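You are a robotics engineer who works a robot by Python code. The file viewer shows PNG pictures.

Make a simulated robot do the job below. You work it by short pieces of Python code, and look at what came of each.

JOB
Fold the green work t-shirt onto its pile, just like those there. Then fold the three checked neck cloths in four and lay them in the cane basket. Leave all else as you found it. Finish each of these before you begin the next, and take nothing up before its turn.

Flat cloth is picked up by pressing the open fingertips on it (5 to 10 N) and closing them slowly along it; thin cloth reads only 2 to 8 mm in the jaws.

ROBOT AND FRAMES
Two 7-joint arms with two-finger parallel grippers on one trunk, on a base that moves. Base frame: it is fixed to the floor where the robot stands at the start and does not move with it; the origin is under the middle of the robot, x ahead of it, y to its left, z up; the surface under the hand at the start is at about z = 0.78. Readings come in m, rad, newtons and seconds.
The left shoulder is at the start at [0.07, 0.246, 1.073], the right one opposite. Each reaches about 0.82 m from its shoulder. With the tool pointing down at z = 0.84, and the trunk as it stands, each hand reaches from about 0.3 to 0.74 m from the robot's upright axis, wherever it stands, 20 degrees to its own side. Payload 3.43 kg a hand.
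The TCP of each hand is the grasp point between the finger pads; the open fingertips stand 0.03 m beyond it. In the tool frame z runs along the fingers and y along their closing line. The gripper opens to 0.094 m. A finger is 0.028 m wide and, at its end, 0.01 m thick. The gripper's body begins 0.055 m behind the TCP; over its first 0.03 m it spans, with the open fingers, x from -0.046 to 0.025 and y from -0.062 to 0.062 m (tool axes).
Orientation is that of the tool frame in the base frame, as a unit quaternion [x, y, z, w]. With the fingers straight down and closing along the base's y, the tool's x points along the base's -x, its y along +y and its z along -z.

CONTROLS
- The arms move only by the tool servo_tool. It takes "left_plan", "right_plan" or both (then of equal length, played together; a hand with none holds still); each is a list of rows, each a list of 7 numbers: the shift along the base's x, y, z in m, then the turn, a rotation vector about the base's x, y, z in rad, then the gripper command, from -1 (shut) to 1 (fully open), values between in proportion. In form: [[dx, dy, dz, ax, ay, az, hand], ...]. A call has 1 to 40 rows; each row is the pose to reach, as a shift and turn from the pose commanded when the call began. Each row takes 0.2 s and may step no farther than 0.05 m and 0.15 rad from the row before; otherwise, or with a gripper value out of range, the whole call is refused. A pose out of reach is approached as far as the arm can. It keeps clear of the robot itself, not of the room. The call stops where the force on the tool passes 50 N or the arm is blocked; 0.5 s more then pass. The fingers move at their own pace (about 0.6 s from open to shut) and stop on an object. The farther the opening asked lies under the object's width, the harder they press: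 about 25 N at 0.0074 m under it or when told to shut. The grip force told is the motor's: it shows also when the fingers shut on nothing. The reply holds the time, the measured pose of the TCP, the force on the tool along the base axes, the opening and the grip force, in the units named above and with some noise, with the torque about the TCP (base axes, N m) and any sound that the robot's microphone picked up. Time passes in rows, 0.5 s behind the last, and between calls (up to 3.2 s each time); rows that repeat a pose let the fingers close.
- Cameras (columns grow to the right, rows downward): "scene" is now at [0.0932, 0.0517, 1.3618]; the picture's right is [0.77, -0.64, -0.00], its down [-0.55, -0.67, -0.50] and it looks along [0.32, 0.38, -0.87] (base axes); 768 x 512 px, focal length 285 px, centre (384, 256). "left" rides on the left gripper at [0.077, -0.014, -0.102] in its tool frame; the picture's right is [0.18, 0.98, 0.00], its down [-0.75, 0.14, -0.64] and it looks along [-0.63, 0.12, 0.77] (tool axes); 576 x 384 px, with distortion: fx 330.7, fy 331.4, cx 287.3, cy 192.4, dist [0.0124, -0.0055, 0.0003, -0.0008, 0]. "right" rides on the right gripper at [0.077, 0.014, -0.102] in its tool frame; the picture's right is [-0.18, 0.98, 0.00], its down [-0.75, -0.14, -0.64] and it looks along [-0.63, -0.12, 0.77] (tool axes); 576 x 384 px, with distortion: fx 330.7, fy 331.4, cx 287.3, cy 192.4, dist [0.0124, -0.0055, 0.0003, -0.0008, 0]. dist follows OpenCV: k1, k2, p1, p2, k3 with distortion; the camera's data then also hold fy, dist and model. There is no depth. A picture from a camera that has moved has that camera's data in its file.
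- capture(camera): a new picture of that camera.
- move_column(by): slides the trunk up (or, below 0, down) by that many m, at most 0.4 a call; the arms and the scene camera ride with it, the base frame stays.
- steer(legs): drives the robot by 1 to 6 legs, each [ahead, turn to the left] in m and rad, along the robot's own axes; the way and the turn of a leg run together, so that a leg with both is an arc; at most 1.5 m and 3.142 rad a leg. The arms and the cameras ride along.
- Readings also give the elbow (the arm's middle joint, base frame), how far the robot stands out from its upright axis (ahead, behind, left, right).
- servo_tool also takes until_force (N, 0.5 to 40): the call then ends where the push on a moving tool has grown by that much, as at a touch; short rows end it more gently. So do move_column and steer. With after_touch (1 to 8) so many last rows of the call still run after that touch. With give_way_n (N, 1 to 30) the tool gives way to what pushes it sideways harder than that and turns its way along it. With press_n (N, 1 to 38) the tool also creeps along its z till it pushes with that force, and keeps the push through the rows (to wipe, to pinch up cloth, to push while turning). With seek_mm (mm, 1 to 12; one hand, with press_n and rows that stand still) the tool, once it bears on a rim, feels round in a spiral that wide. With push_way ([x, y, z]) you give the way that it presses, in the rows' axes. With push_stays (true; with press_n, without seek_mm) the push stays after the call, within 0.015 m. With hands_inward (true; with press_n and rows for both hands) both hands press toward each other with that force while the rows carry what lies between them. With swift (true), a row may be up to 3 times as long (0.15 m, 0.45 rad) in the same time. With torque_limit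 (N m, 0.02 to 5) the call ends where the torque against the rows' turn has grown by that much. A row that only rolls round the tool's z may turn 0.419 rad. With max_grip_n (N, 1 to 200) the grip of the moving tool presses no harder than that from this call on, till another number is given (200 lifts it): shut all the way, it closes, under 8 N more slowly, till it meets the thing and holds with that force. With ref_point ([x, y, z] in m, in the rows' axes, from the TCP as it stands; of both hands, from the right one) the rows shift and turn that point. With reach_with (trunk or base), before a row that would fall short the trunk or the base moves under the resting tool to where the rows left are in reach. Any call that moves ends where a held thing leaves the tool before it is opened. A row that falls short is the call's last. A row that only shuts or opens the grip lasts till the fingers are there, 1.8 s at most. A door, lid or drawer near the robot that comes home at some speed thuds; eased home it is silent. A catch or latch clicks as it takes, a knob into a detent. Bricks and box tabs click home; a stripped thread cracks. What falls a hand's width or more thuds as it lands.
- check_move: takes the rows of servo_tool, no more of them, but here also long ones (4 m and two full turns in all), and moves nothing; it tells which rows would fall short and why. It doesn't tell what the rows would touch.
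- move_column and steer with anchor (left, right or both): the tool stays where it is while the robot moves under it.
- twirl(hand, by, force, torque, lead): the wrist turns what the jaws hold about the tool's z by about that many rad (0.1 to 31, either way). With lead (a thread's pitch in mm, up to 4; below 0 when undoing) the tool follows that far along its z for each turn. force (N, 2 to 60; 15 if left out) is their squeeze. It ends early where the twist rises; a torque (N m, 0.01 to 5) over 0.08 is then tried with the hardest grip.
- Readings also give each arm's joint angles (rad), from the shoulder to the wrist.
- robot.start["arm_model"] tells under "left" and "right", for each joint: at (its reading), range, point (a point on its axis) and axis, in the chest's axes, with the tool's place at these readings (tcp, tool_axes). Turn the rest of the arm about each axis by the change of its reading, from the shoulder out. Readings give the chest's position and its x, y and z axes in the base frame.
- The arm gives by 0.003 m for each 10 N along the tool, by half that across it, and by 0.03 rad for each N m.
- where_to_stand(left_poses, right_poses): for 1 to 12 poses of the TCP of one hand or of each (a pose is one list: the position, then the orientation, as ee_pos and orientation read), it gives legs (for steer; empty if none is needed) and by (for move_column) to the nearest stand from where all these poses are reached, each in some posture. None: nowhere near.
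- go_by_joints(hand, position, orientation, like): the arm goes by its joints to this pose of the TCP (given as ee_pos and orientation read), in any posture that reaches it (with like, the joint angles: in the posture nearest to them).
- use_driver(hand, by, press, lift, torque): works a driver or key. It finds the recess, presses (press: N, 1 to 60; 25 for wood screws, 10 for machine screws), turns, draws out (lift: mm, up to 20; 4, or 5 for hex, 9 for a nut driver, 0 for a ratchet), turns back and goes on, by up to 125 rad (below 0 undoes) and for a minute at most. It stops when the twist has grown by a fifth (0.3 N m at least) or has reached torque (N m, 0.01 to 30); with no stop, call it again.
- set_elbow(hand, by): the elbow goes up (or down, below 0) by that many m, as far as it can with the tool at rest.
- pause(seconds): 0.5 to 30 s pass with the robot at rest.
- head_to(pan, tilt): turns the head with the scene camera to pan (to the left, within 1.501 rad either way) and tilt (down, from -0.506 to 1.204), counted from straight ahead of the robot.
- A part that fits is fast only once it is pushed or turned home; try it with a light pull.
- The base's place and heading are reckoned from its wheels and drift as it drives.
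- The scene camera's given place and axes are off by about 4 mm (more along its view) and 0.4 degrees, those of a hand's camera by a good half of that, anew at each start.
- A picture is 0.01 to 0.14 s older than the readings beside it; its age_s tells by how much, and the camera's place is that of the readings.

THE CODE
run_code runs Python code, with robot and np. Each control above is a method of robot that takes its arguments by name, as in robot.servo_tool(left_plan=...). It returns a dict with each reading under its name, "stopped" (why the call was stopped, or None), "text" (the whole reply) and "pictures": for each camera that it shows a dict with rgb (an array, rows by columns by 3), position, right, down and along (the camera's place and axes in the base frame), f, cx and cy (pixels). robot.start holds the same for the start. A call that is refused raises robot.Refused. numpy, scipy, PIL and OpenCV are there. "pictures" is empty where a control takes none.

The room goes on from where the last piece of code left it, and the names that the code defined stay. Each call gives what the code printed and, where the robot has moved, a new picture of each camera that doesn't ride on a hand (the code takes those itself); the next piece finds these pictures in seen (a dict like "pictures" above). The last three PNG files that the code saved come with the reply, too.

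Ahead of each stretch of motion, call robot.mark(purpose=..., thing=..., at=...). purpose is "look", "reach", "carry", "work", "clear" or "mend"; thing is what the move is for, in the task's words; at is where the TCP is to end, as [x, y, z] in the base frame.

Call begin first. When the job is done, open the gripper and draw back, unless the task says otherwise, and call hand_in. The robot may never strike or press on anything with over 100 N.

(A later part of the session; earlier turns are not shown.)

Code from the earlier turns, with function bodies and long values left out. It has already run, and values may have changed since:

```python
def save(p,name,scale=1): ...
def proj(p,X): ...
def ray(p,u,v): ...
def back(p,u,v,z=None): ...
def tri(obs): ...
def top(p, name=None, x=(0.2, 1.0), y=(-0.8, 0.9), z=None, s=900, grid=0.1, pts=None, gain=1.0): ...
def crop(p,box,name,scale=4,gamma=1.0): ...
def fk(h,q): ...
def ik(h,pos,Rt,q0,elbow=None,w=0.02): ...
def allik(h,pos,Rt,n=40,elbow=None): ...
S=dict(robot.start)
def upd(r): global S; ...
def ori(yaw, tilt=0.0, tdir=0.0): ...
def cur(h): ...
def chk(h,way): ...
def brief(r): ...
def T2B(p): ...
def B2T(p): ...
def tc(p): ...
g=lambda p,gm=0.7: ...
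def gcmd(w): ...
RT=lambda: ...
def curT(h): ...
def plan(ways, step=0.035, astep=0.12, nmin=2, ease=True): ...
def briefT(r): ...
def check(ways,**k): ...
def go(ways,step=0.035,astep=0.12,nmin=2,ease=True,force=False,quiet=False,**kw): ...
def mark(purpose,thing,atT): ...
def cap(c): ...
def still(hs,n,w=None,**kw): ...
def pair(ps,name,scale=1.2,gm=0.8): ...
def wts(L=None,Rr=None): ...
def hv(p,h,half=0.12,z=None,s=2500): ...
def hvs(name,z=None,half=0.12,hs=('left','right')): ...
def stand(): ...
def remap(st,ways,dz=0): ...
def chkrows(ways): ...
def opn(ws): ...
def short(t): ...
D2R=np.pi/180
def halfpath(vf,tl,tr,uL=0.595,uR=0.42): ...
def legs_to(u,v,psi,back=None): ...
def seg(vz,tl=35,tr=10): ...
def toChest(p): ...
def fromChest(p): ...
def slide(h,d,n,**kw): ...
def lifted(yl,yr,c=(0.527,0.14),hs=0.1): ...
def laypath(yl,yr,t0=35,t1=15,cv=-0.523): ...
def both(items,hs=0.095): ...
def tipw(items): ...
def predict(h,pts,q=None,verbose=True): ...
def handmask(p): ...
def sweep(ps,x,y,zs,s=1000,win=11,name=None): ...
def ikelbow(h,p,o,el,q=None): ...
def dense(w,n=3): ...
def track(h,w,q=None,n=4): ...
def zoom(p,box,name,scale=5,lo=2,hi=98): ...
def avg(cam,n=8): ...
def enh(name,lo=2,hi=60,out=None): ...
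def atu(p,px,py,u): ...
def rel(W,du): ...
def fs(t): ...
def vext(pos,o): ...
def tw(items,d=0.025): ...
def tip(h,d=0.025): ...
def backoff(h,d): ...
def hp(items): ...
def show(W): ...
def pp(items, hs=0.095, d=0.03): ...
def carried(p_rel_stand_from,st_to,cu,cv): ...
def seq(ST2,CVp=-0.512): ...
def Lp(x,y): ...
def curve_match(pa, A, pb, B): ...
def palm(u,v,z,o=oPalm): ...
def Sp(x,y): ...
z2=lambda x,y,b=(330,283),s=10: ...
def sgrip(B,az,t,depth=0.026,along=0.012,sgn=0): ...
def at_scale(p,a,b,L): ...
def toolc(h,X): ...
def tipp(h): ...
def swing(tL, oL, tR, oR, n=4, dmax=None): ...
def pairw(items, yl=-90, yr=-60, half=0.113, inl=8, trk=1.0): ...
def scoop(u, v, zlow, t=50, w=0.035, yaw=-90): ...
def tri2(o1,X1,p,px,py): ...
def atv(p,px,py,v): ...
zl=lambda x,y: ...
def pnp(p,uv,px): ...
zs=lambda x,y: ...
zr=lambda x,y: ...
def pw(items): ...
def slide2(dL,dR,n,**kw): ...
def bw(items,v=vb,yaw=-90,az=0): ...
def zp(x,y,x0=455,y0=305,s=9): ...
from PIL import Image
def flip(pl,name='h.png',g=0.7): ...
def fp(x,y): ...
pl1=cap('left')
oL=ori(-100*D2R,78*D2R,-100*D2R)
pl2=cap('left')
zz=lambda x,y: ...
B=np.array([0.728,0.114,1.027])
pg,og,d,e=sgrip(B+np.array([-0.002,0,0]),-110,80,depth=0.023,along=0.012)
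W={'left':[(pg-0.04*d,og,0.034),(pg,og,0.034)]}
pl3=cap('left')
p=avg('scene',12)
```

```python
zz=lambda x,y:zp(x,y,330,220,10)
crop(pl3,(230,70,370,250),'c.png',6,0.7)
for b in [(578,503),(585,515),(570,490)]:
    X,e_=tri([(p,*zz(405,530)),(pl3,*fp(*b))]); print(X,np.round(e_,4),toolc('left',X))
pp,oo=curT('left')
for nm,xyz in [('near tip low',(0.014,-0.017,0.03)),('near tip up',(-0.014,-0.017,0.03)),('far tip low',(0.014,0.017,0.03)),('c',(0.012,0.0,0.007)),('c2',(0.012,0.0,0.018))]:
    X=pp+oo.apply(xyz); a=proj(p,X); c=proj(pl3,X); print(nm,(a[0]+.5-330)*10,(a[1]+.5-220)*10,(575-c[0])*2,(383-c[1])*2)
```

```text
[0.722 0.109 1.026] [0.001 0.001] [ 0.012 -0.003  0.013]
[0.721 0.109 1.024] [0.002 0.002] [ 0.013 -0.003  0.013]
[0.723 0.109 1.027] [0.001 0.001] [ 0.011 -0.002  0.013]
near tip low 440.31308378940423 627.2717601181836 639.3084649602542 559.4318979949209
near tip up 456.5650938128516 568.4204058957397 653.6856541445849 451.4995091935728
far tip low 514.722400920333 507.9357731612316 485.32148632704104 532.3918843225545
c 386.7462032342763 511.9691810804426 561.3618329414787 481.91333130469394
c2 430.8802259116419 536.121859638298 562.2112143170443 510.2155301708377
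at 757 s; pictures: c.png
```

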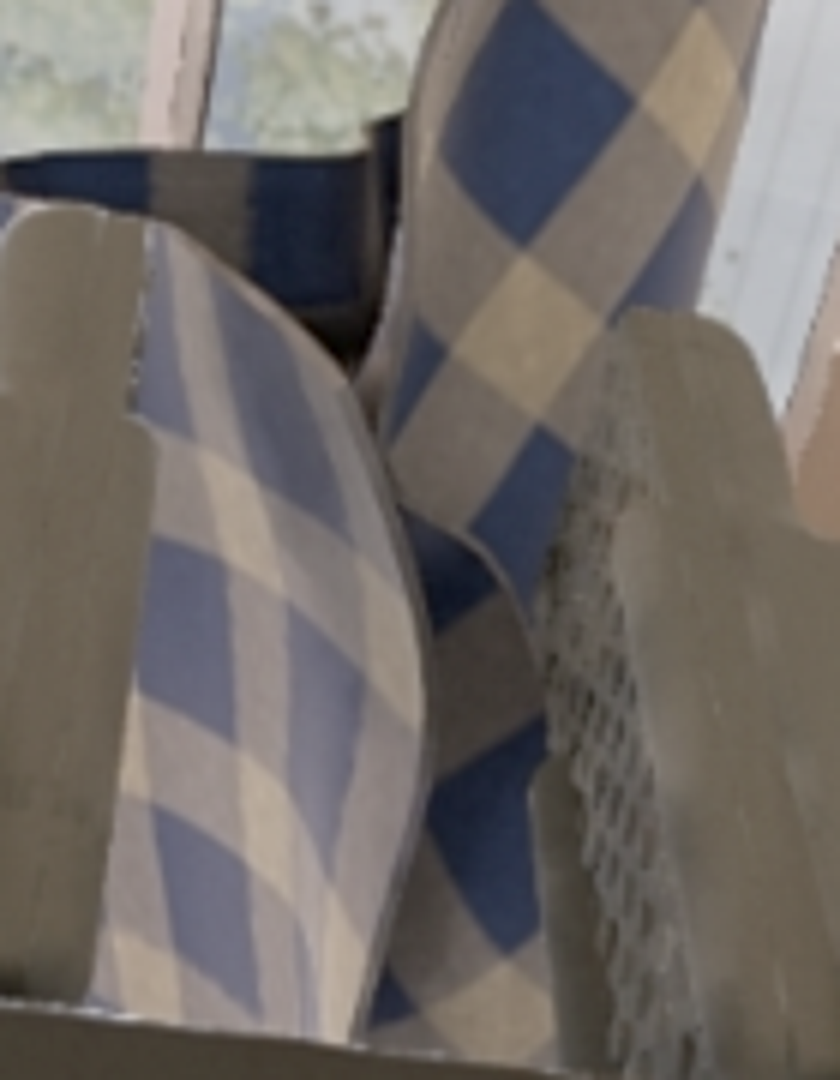

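```python
pp,oo=curT('left')
r=go({'left':[(pg+0.003*d+oo.apply([0,-0.002,0]),og,0.014)]},nmin=3,quiet=True)
pl4=cap('left'); flip(pl4,'h0.png')
r=still(['left'],3,w=0.0,max_grip_n=12)
pl5=cap('left'); flip(pl5)
p=avg('scene',12)
zoom(p,(330,220,420,310),'z.png',10)
```

```text
t 760.9 stopped None
  left [0.7251, 0.1162, 1.0397] yaw -109 z [-0.34, -0.93, -0.18] F [-3.6, -1.0, 0.9] w 0.0019 gf 20.0 q [1.2, 0.94, 1.53, 1.62, 0.08, -1.35, -1.46] el [0.54, 0.48, 1.18]
  right [0.7198, 0.0296, 1.31] yaw -88 z [-0.0, 0.0, -1.0] F [0.2, -0.1, -0.5] w 0.0063 gf 13.6 q [2.35, 0.21, 1.31, 1.41, 1.66, 2.02, -1.17] el [0.55, -0.26, 1.45]
  base [0.277, 0.027] -0.021 chestz 1.2565 out [0.56, 0.27, 0.53, 0.35]
  > left joints allow a turn about the tool's z of: [2.094, -5.061]
at 762 s; pictures: scene, h0.png, h.png, z.png
```

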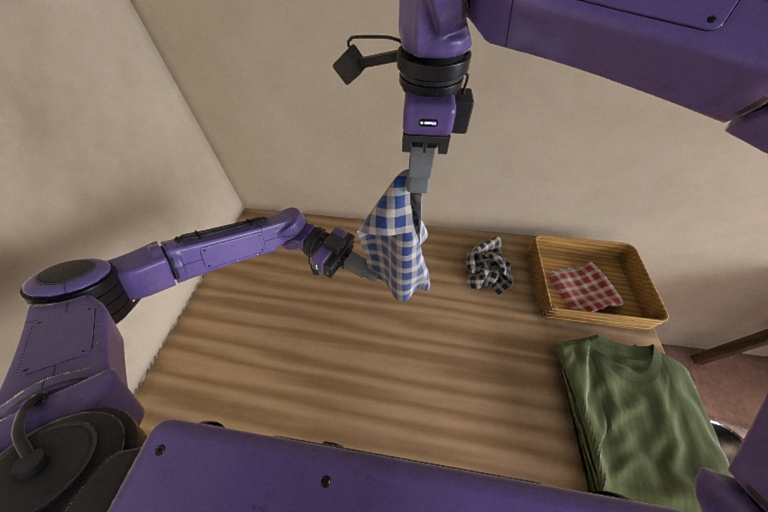

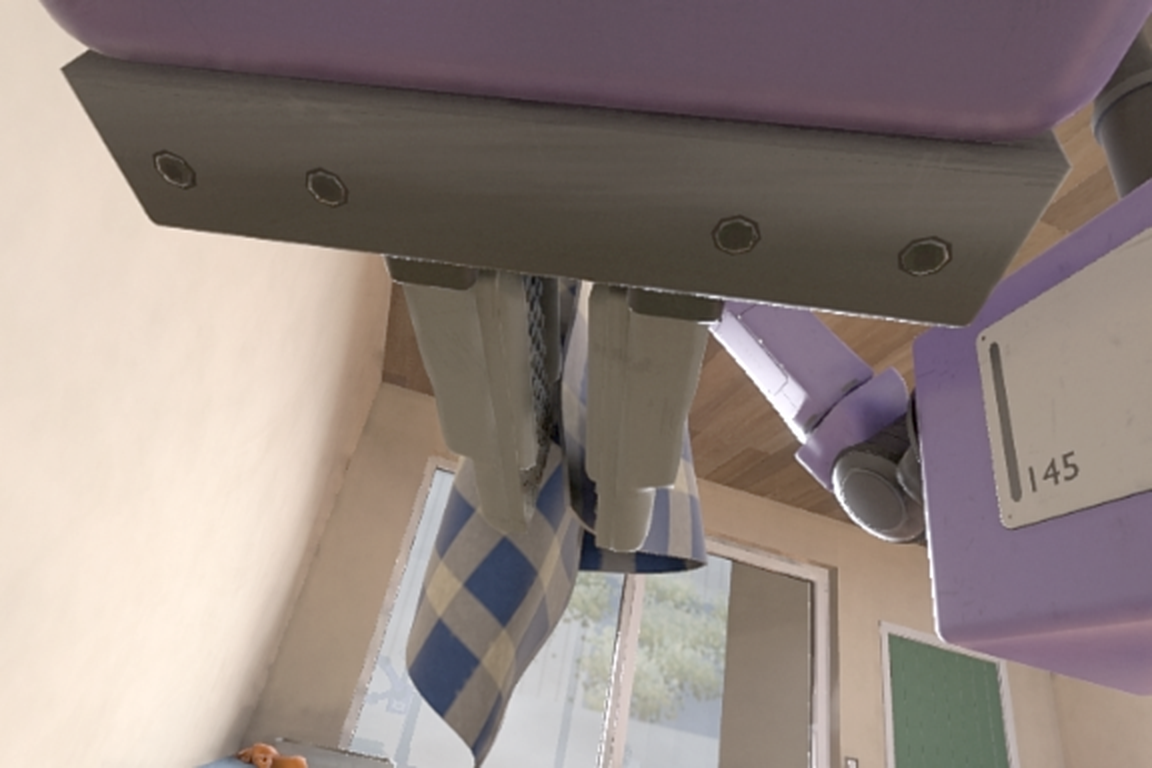

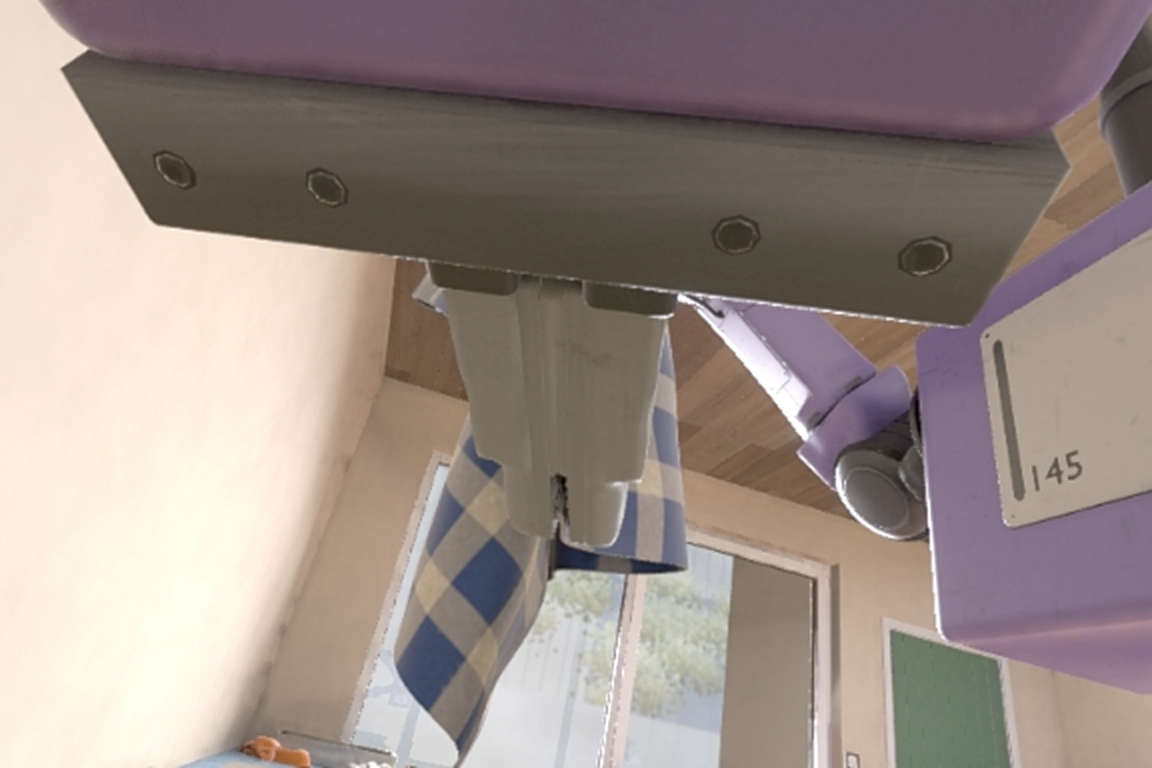

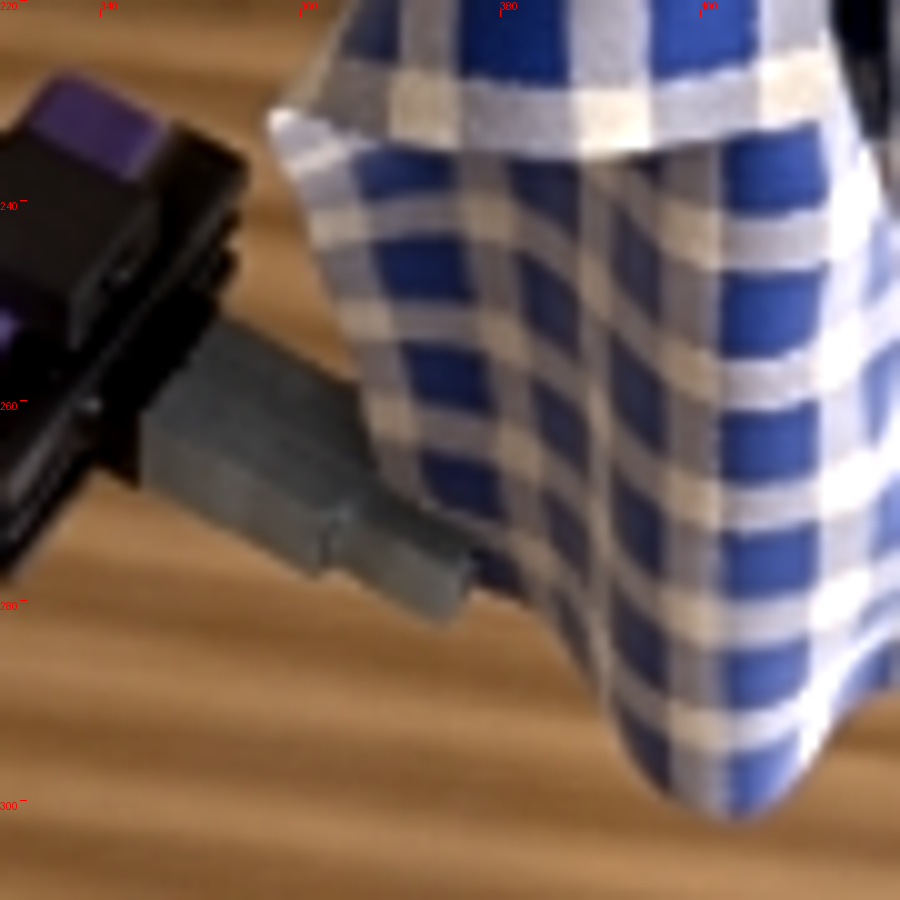

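```python
WL=tw([(np.array([0.715,0.11,1.09]),ori(-107*D2R,55*D2R,-107*D2R),None),(np.array([0.712,0.105,1.15]),ori(-102*D2R,27*D2R,-102*D2R),None),(np.array([0.71,0.075,1.19]),ori(-100*D2R,5*D2R,-100*D2R),None)],0.03)
WR=tw([(np.array([0.72,-0.075,1.22]),ori(-90*D2R,15*D2R,90*D2R),None),(np.array([0.72,-0.10,1.10]),ori(-90*D2R,38*D2R,90*D2R),None),(np.array([0.715,-0.045,1.0]),ori(-90*D2R,60*D2R,90*D2R),None)],0.03)
W={'left':WL,'right':WR}
print(check(W))
print(track('left',[curT('left')]+[(a,b) for a,b,c in WL]));print(track('right',[curT('right')]+[(a,b) for a,b,c in WR]))
```

```text
14 rows: every row is in reach
[0.72 0.13 1.11] [ 1.57  1.07  1.46  1.88 -0.32 -1.27 -0.98] 0.0 el [0.52 0.51 1.25]
[0.71 0.12 1.18] [ 1.98  0.91  1.38  1.96 -0.54 -1.48 -0.35] 0.0 el [0.54 0.48 1.33]
[0.71 0.08 1.22] [ 2.22  0.56  1.29  1.82 -0.43 -1.76 -0.01] 0.0 el [0.57 0.4  1.41]
[ 2.221  0.556  1.294  1.819 -0.435 -1.755 -0.012]
[ 0.72 -0.08  1.25] [ 2.22  0.76  1.33  1.84  1.68  1.72 -1.08] 0.0 el [ 0.53 -0.4   1.39]
[ 0.72 -0.12  1.12] [ 1.86  1.12  1.3   2.04  1.83  1.2  -1.18] 0.0 el [ 0.48 -0.47  1.29]
[ 0.72 -0.07  1.01] [ 1.37  1.08  1.38  1.95  2.24  0.76 -1.58] 0.0 el [ 0.49 -0.47  1.22]
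[ 1.366  1.078  1.382  1.95   2.239  0.758 -1.578]
at 765 s; pictures: scene
```

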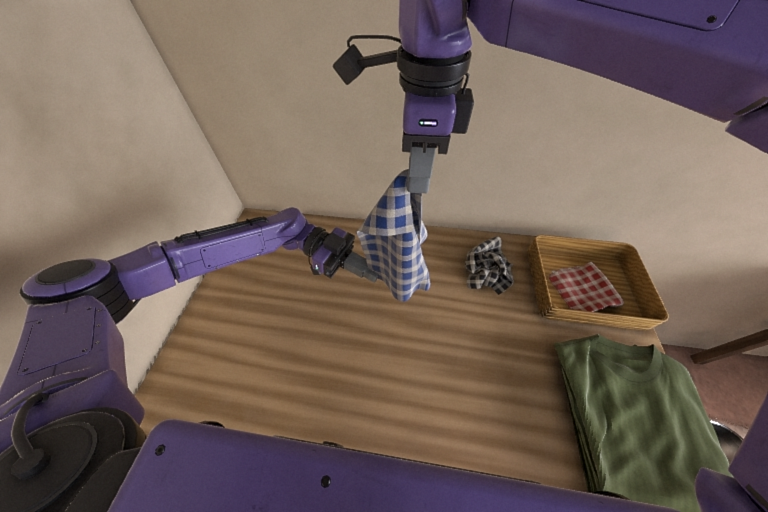

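```python
mark('work','blue neck cloth',(0.71,0.078,1.22))
r=go(W,step=0.028,astep=0.11,quiet=True)
p0=avg('scene',4); zoom(p0,(340,190,500,340),'z0.png',6)
oR=ori(-90*D2R,72*D2R,90*D2R)
opn({'right':0.032})
r=go({'right':tw([(np.array([0.715,-0.10,0.985]),oR,0.032)],0.03)},step=0.025)
p=avg('scene',12); zoom(p,(340,190,500,340),'z.png',6)
pr=cap('right')
def up(pl,name='h.png',g=0.7):
    a=(255*(np.asarray(pl['rgb'],float)/255)**g).astype(np.uint8)
    Image.fromarray(a).resize((1152,768),Image.LANCZOS).save(name)
hp=lambda x,y:(x/2-0.25,y/2-0.25)
up(pr)
```

```text
t 771.2 stopped None
  left [0.7107, 0.0778, 1.2201] yaw -100 z [-0.02, -0.09, -1.0] F [0.7, -0.3, -0.6] w 0.0022 gf 12.6 q [2.2, 0.56, 1.31, 1.82, -0.44, -1.77, -0.01] el [0.57, 0.4, 1.4]
  right [0.7151, -0.1287, 0.9936] yaw -90 z [-0.0, 0.95, -0.31] F [-1.4, 1.4, 0.5] w 0.0322 gf 0.0 q [1.14, 1.17, 1.49, 1.8, 2.54, 0.97, -2.12] el [0.46, -0.48, 1.19]
  base [0.277, 0.027] -0.021 chestz 1.256 out [0.5, 0.27, 0.44, 0.57]
  > right joints allow a turn about the tool's z of: [5.236, -1.047]
at 772 s; pictures: scene, z0.png, z.png, h.png
```

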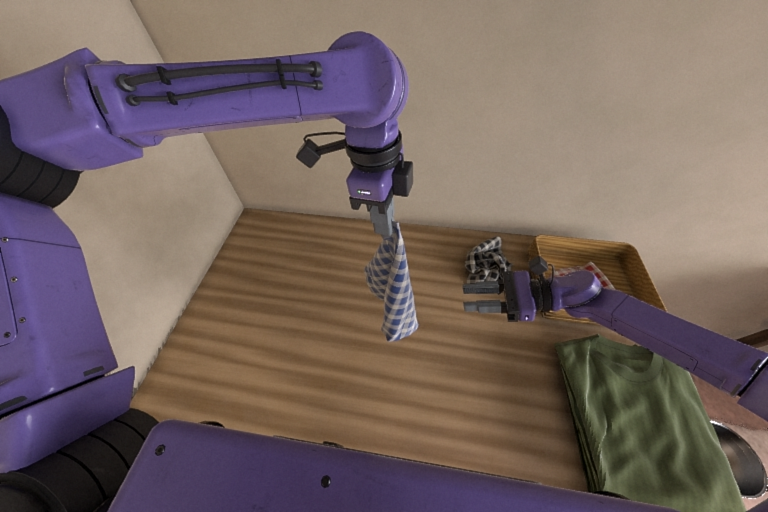

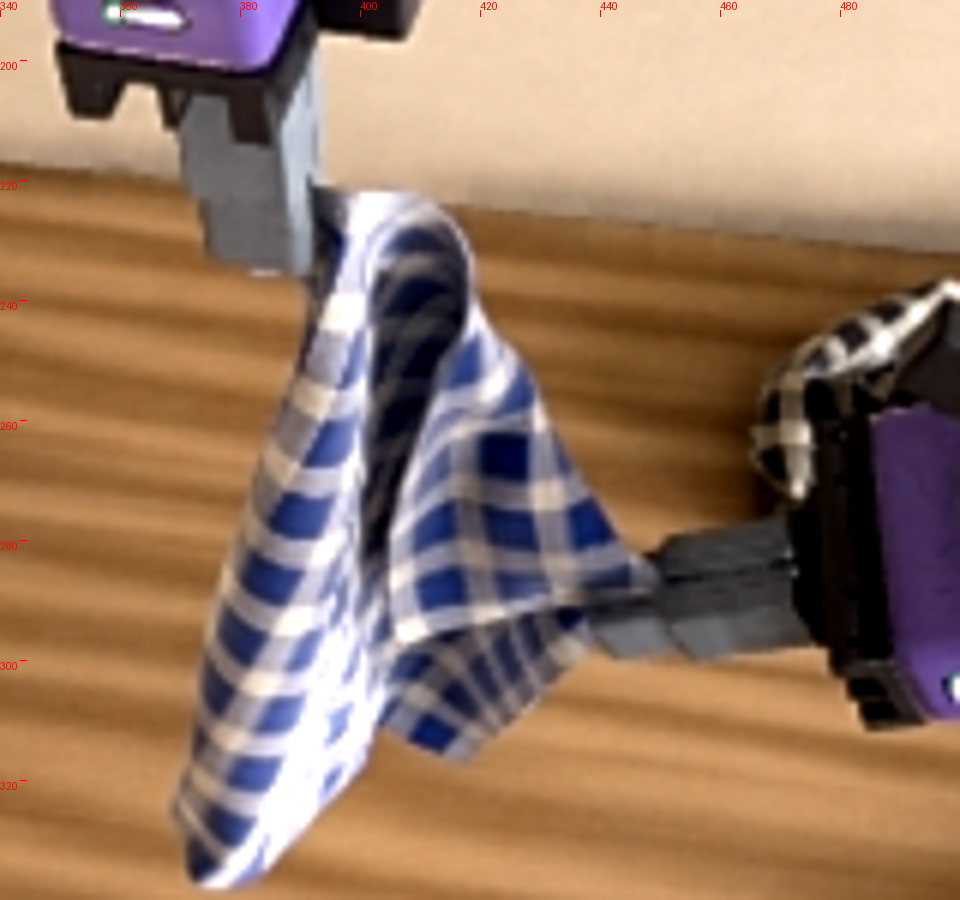

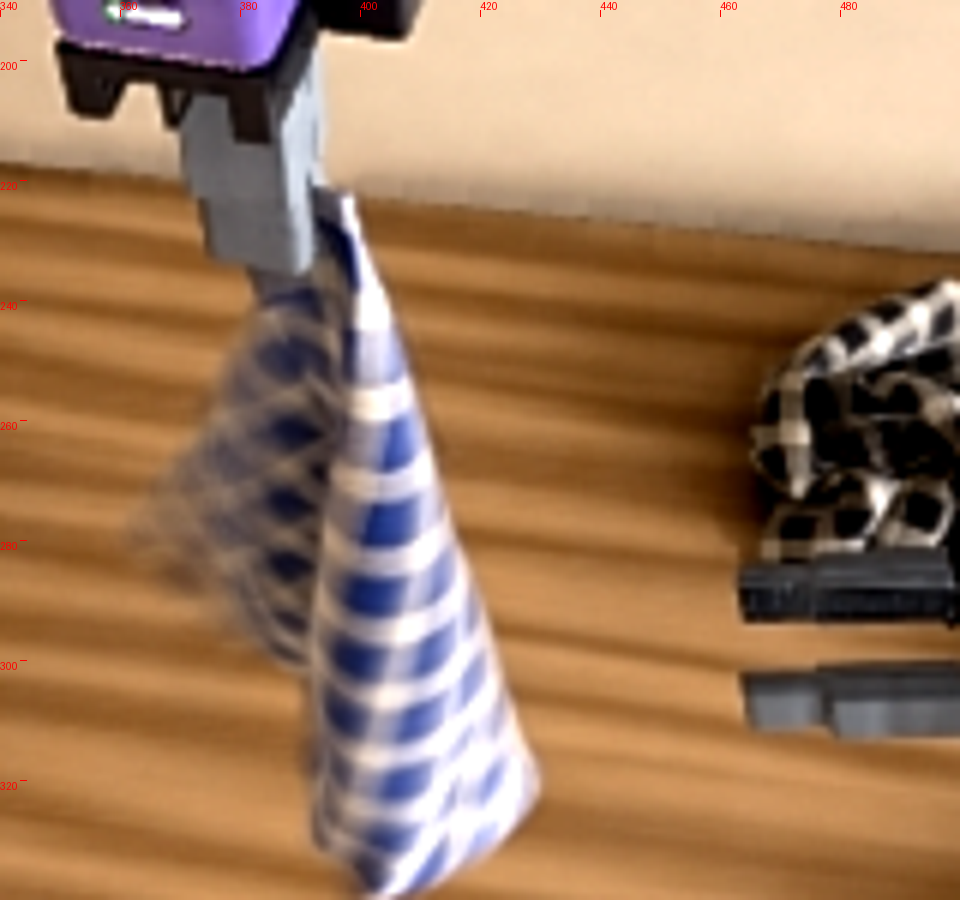

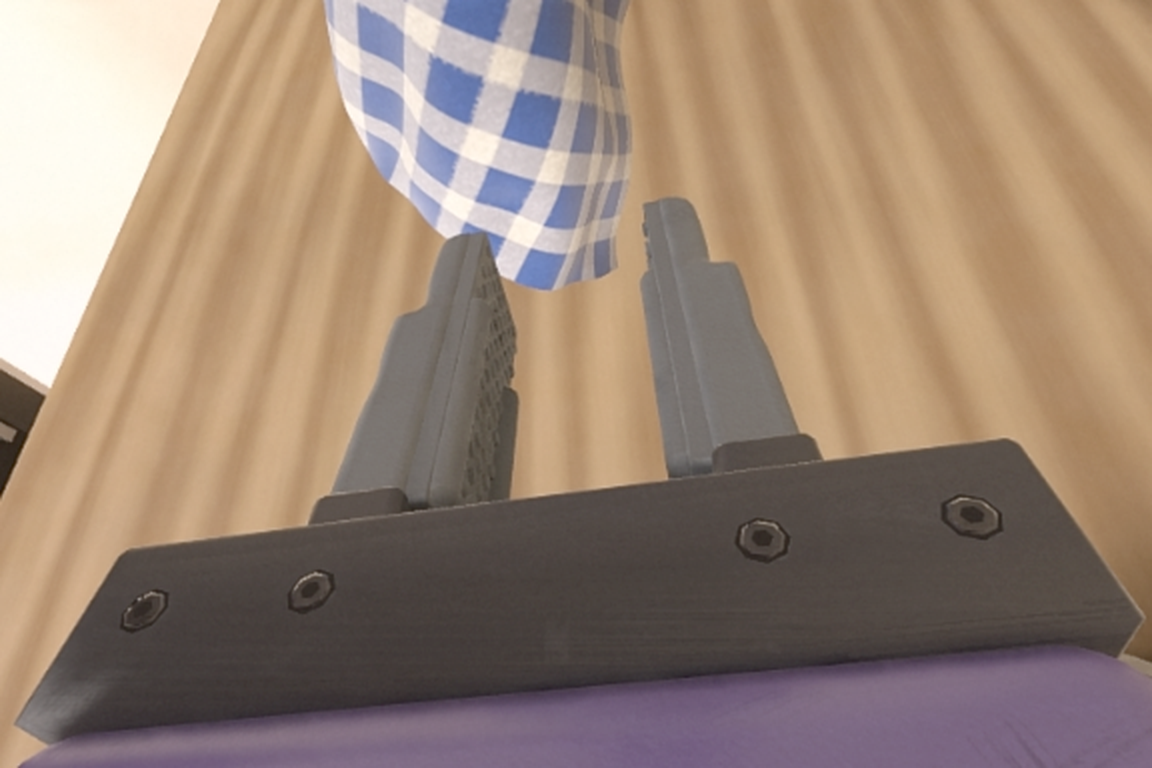

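```python
p=avg('scene',16); zoom(p,(340,205,450,355),'z.png',7)
pr=cap('right'); up(pr)
pl=cap('left'); up(pl,'h0.png')
print(S.get("left joints allow a turn about the tool's z of"))
print([(j['range']) for j in robot.start['arm_model']['left']['joints']] if 'joints' in robot.start['arm_model']['left'] else robot.start['arm_model']['left'])
```

```text
None
{'at': [2.73633, -0.25045, -0.76009, 1.9799, 0.87092, -1.26885, -0.58451], 'range': [[-1.15192, 2.96706], [-0.40143, 2.56563], [-2.56563, 2.56563], [0.03491, 2.51327], [-2.86234, 2.86234], [-2.86234, 2.86234], [-3.00197, 3.00197]], 'point': [[0.0698, 0.177, -0.0055], [0.0698, 0.2462, -0.0055], [0.103, 0.2247, 0.0718], [0.2022, 0.1942, 0.2485], [0.277, 0.2715, 0.2206], [0.3954, 0.4332, 0.1132], [0.3955, 0.4332, 0.0582]], 'axis': [[0.0, -1.0, -0.0001], [-0.919, 0.0, 0.3942], [-0.3819, 0.2479, -0.8904], [-0.5624, 0.7021, 0.4367], [-0.5209, -0.711, 0.4723], [0.4785, -0.722, 0.4998], [-0.0006, -0.0008, 1.0]], 'slides': [False, False, False, False, False, False, False], 'tcp': [0.3955, 0.4334, -0.0768], 'tool_axes': [[-1.0, -0.0013, -0.0006], [-0.0013, 1.0, 0.0008], [0.0006, 0.0008, -1.0]]}
at 776 s; pictures: z.png, h.png, h0.png
```

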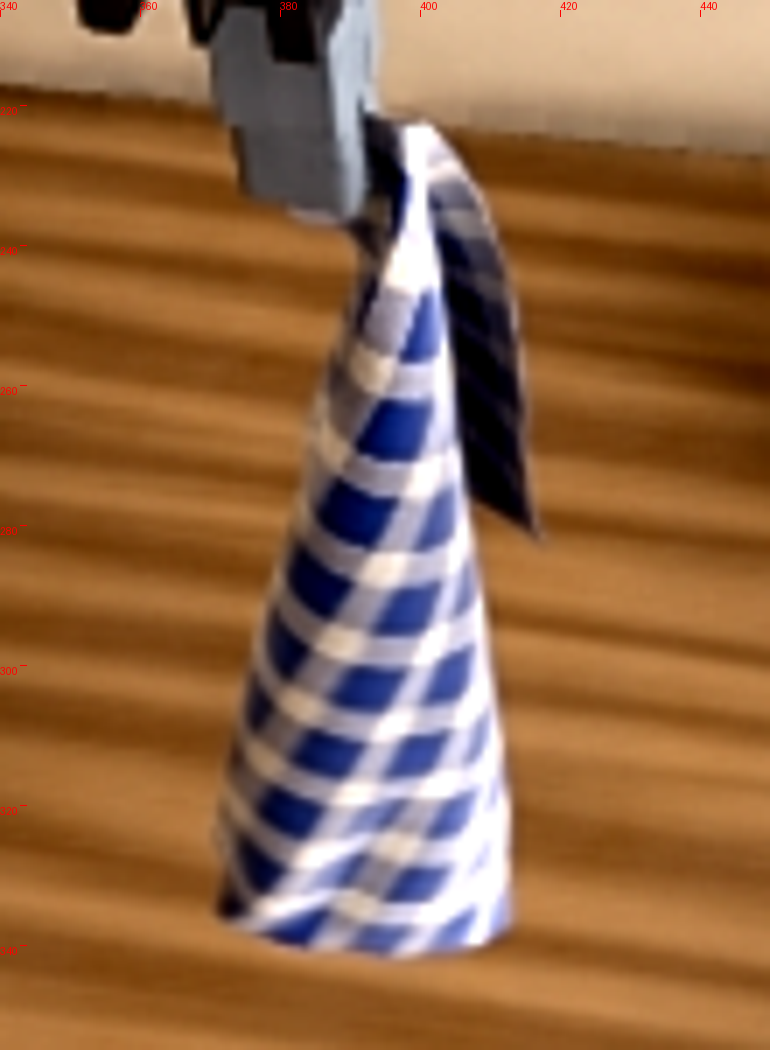

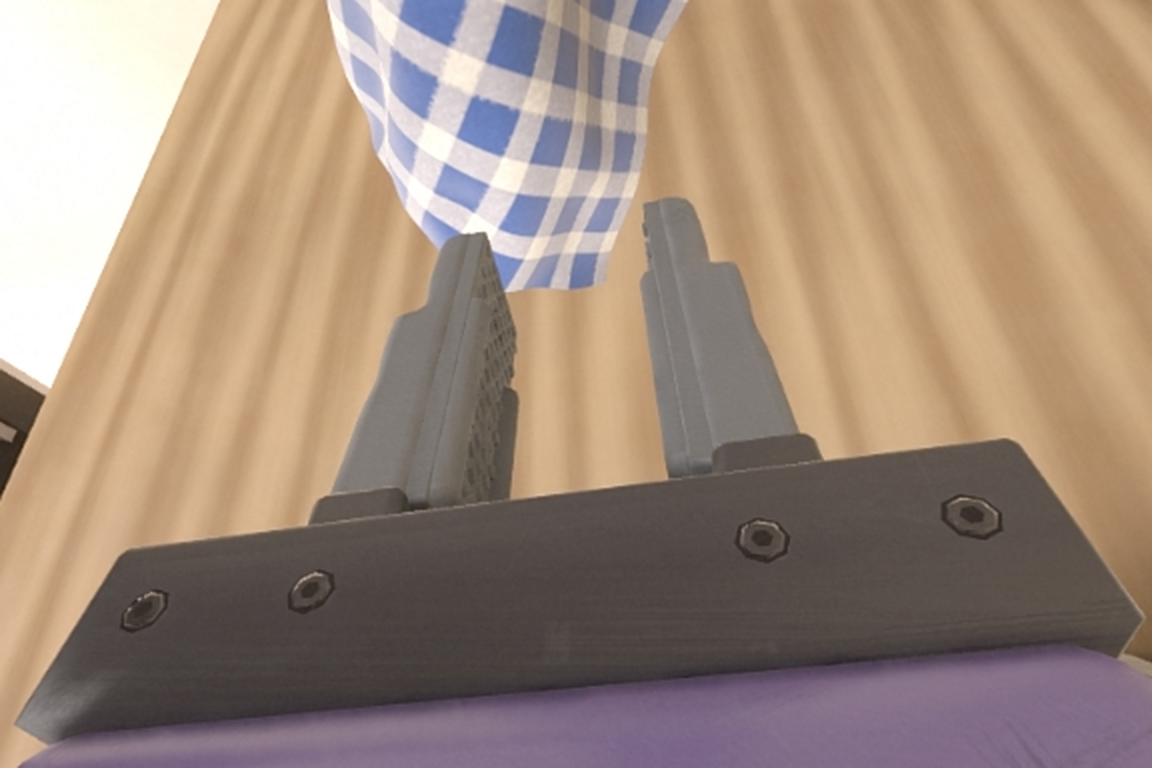

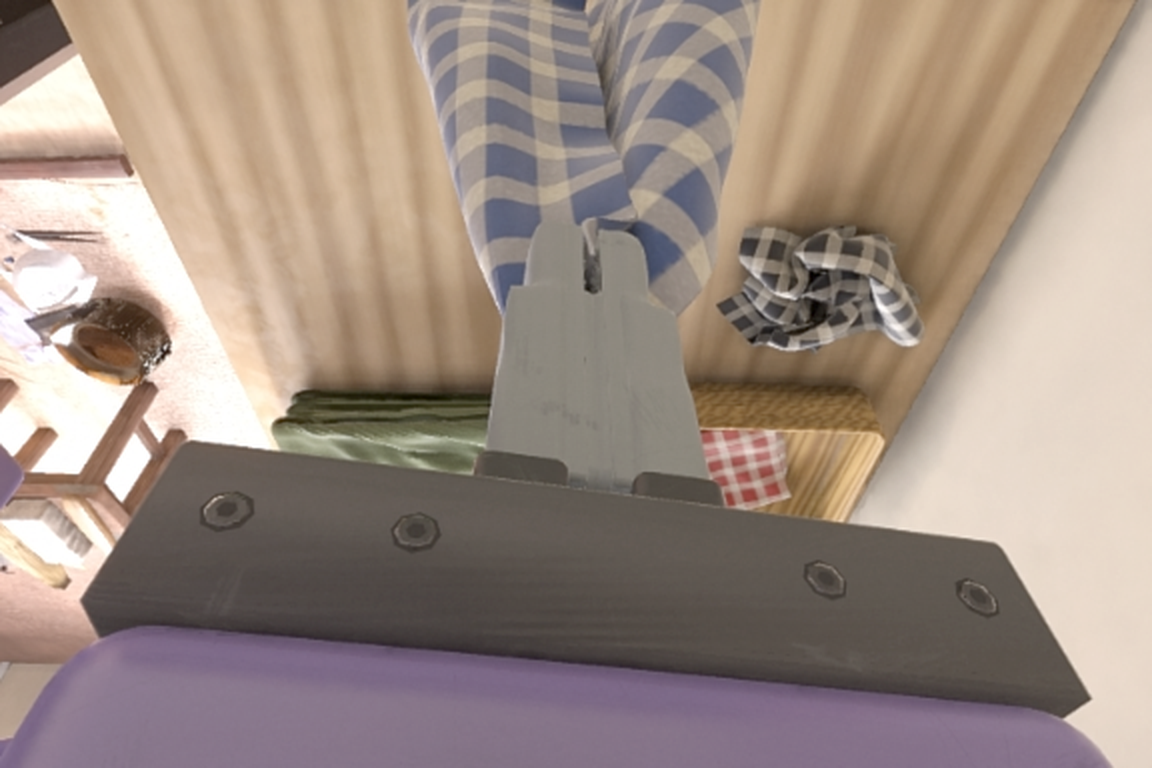

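```python
zz=lambda x,y:zp(x,y,340,205,7)
a=zz(543,543)
for u in (0.70,0.72,0.73,0.74,0.75,0.76,0.78,0.8):
    X=atu(p,*a,u); c=proj(pr,X); c2=proj(pl,X); print(np.round(X,3),np.round([c[0]*2,c[1]*2,c2[0]*2,c2[1]*2]),np.linalg.norm(X-tipp('left')).round(3))
for v in (0.0,0.03,0.06):
    print([np.round(atv(pr,*hp(x,y),v),3) for x,y in [(690,0),(650,90),(602,285),(510,292),(375,140)]])
crop(p,(385,215,430,295),'c.png',12,0.5)
```

```text
[0.7   0.008 1.046] [ 440. -212.  558.  211.] 0.16
[0.72  0.006 1.012] [551. -75. 602. 180.] 0.191
[0.73  0.005 0.996] [596. -19. 621. 166.] 0.208
[0.74  0.004 0.979] [635.  31. 639. 153.] 0.225
[0.75  0.003 0.962] [670.  74. 655. 141.] 0.242
[0.76  0.002 0.946] [702. 114. 671. 129.] 0.26
[0.78  0.    0.912] [756. 181. 699. 109.] 0.296
[ 0.8   -0.002  0.879] [800. 236. 724.  90.] 0.333
[array([0.757, 0.   , 0.987]), array([0.742, 0.   , 0.96 ]), array([0.712, 0.   , 0.867]), array([0.67 , 0.   , 0.873]), array([0.646, 0.   , 0.962])]
[array([0.761, 0.03 , 0.971]), array([0.744, 0.03 , 0.94 ]), array([0.71 , 0.03 , 0.832]), array([0.661, 0.03 , 0.839]), array([0.633, 0.03 , 0.942])]
[array([0.765, 0.06 , 0.954]), array([0.746, 0.06 , 0.919]), array([0.707, 0.06 , 0.798]), array([0.652, 0.06 , 0.805]), array([0.62 , 0.06 , 0.921])]
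at 776 s; pictures: c.png
```

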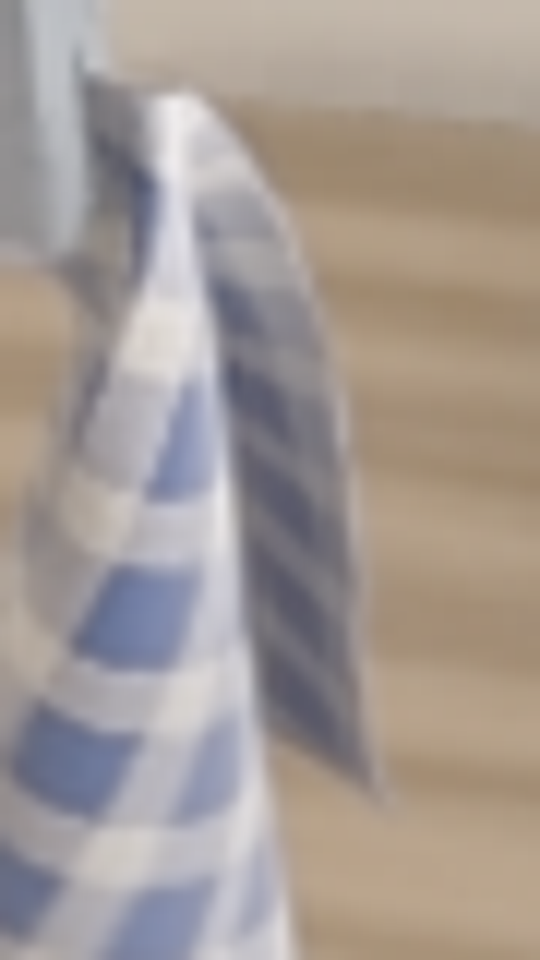

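```python
pr=avg('right',4); crop(pr,(220,0,380,160),'c.png',6,1.3)
p=avg('scene',8); crop(p,(360,215,430,345),'c2.png',8,0.6)
```

```text
at 777 s; pictures: c.png, c2.png
```

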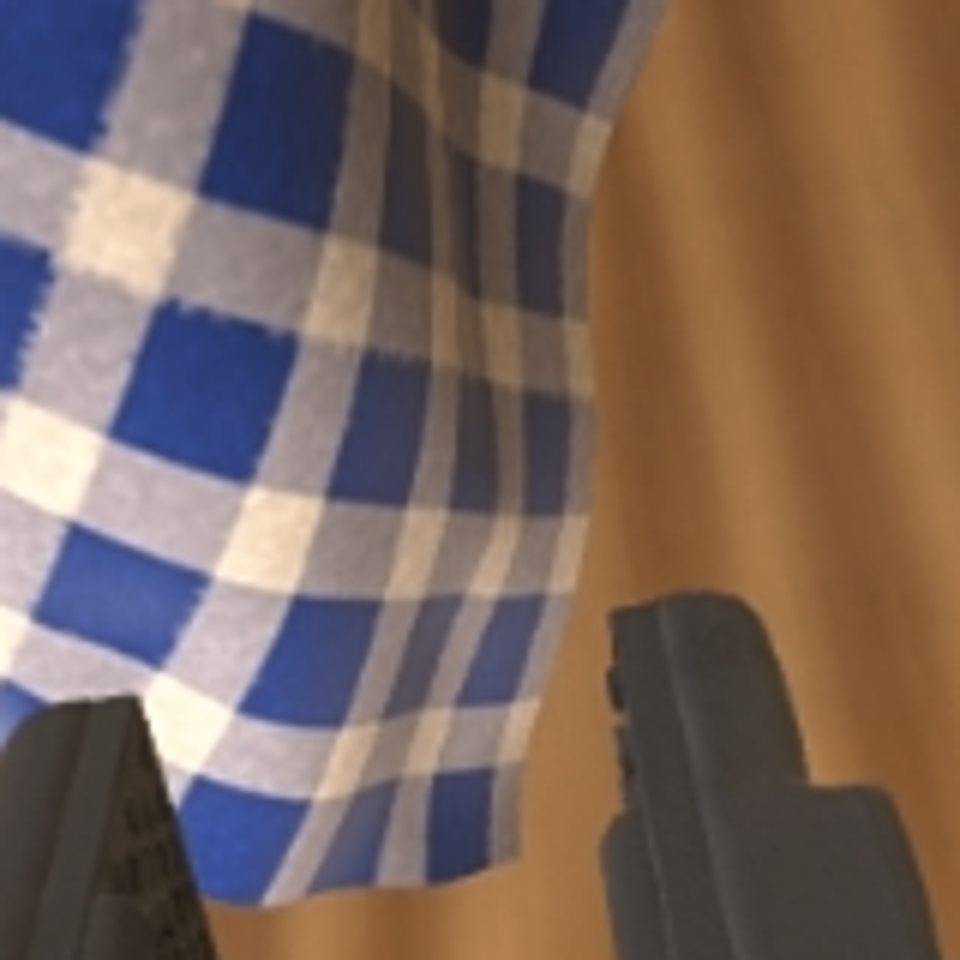

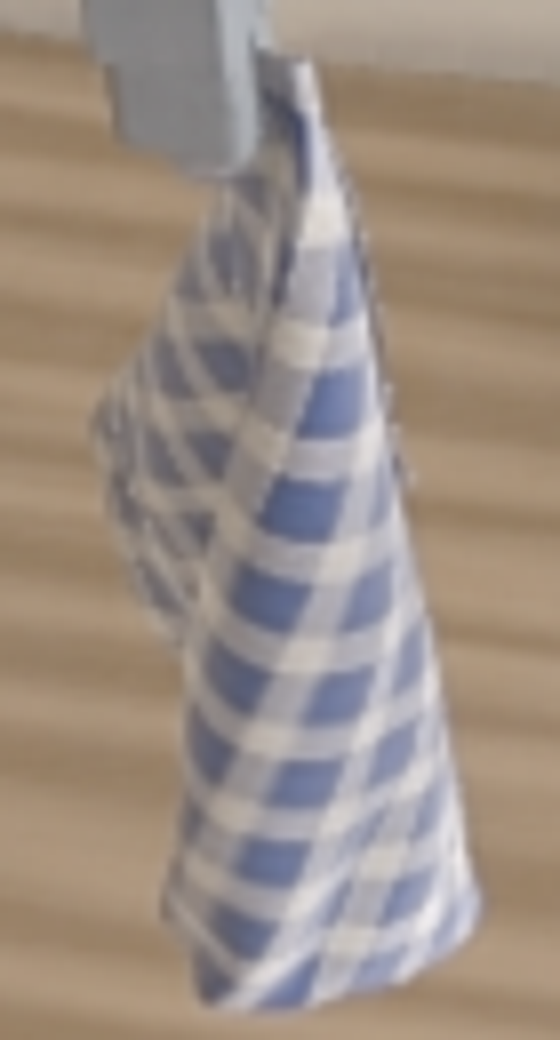

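```python
robot.pause(seconds=8)
ims=[]
for i in range(4):
    p=avg('scene',3); ims.append(np.asarray(p['rgb'])[215:345,355:435])
a=np.concatenate(ims,1); a=(255*(a/255.)**0.6).astype(np.uint8)
Image.fromarray(a).resize((a.shape[1]*5,a.shape[0]*5),Image.BICUBIC).save('c.png')
pr=cap('right'); up(pr,g=1)
```

```text
at 785 s; pictures: scene, c.png, h.png
```

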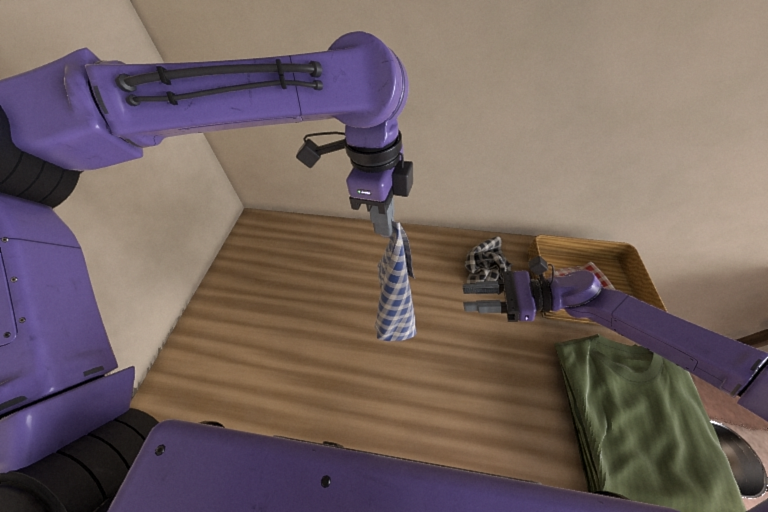

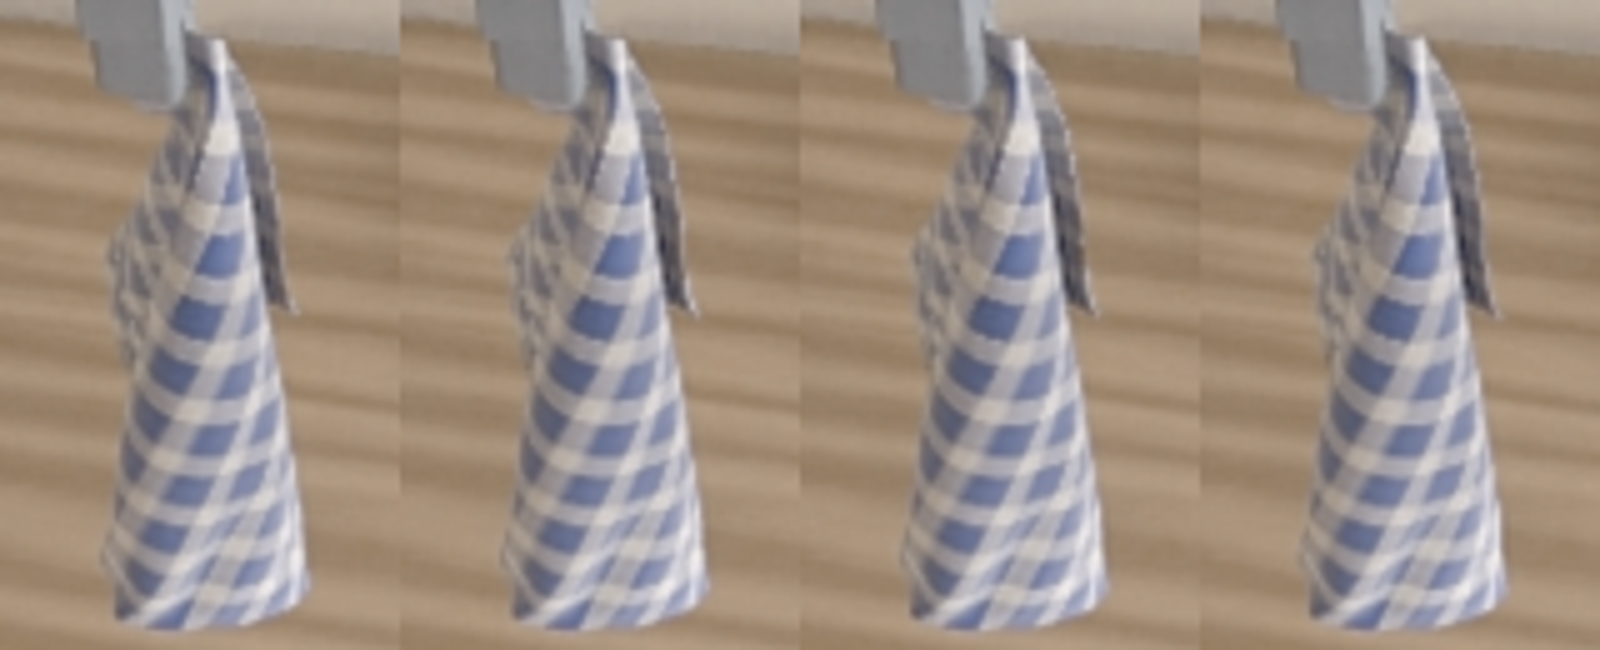

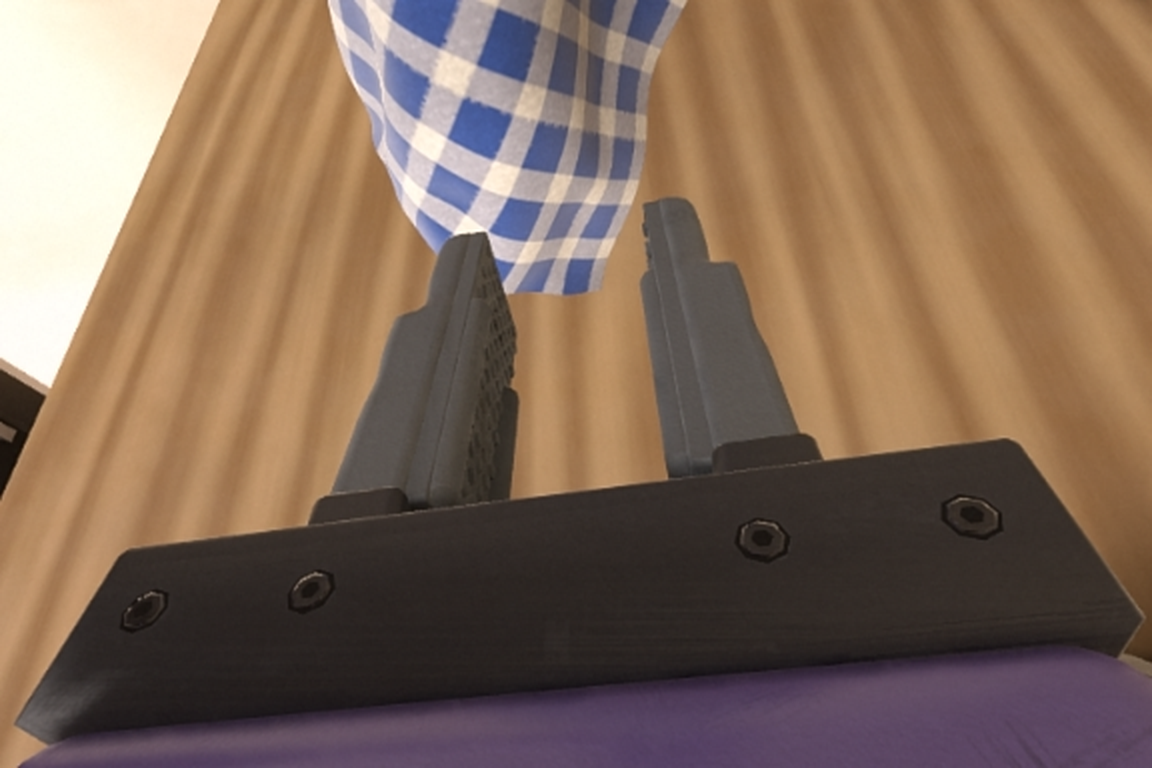

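```python
mark('reach','blue neck cloth',(0.735,-0.01,1.0))
oR=ori(-90*D2R,80*D2R,90*D2R)
W={'right':tw([(np.array([0.74,-0.075,1.03]),oR,0.032)],0.03)}
print(check(W))
r=go(W,step=0.025)
pr=cap('right'); up(pr,g=0.9)
p=avg('scene',12); zoom(p,(360,210,480,345),'z.png',8)
```

```text
4 rows: every row is in reach
t 787.0 stopped None
  left [0.7107, 0.0777, 1.2201] yaw -100 z [-0.02, -0.09, -1.0] F [0.4, -0.4, -0.6] w 0.0022 gf 12.8 q [2.2, 0.56, 1.31, 1.82, -0.44, -1.77, -0.01] el [0.57, 0.4, 1.4]
  right [0.7404, -0.1041, 1.0354] yaw -90 z [-0.0, 0.98, -0.17] F [-2.4, 0.7, 0.6] w 0.0322 gf 0.1 q [1.14, 1.09, 1.56, 1.75, 2.66, 1.02, -2.15] el [0.48, -0.47, 1.18]
  base [0.277, 0.027] -0.021 chestz 1.256 out [0.53, 0.27, 0.44, 0.56]
  > right joints allow a turn about the tool's z of: [5.236, -1.047]
at 787 s; pictures: scene, h.png, z.png
```

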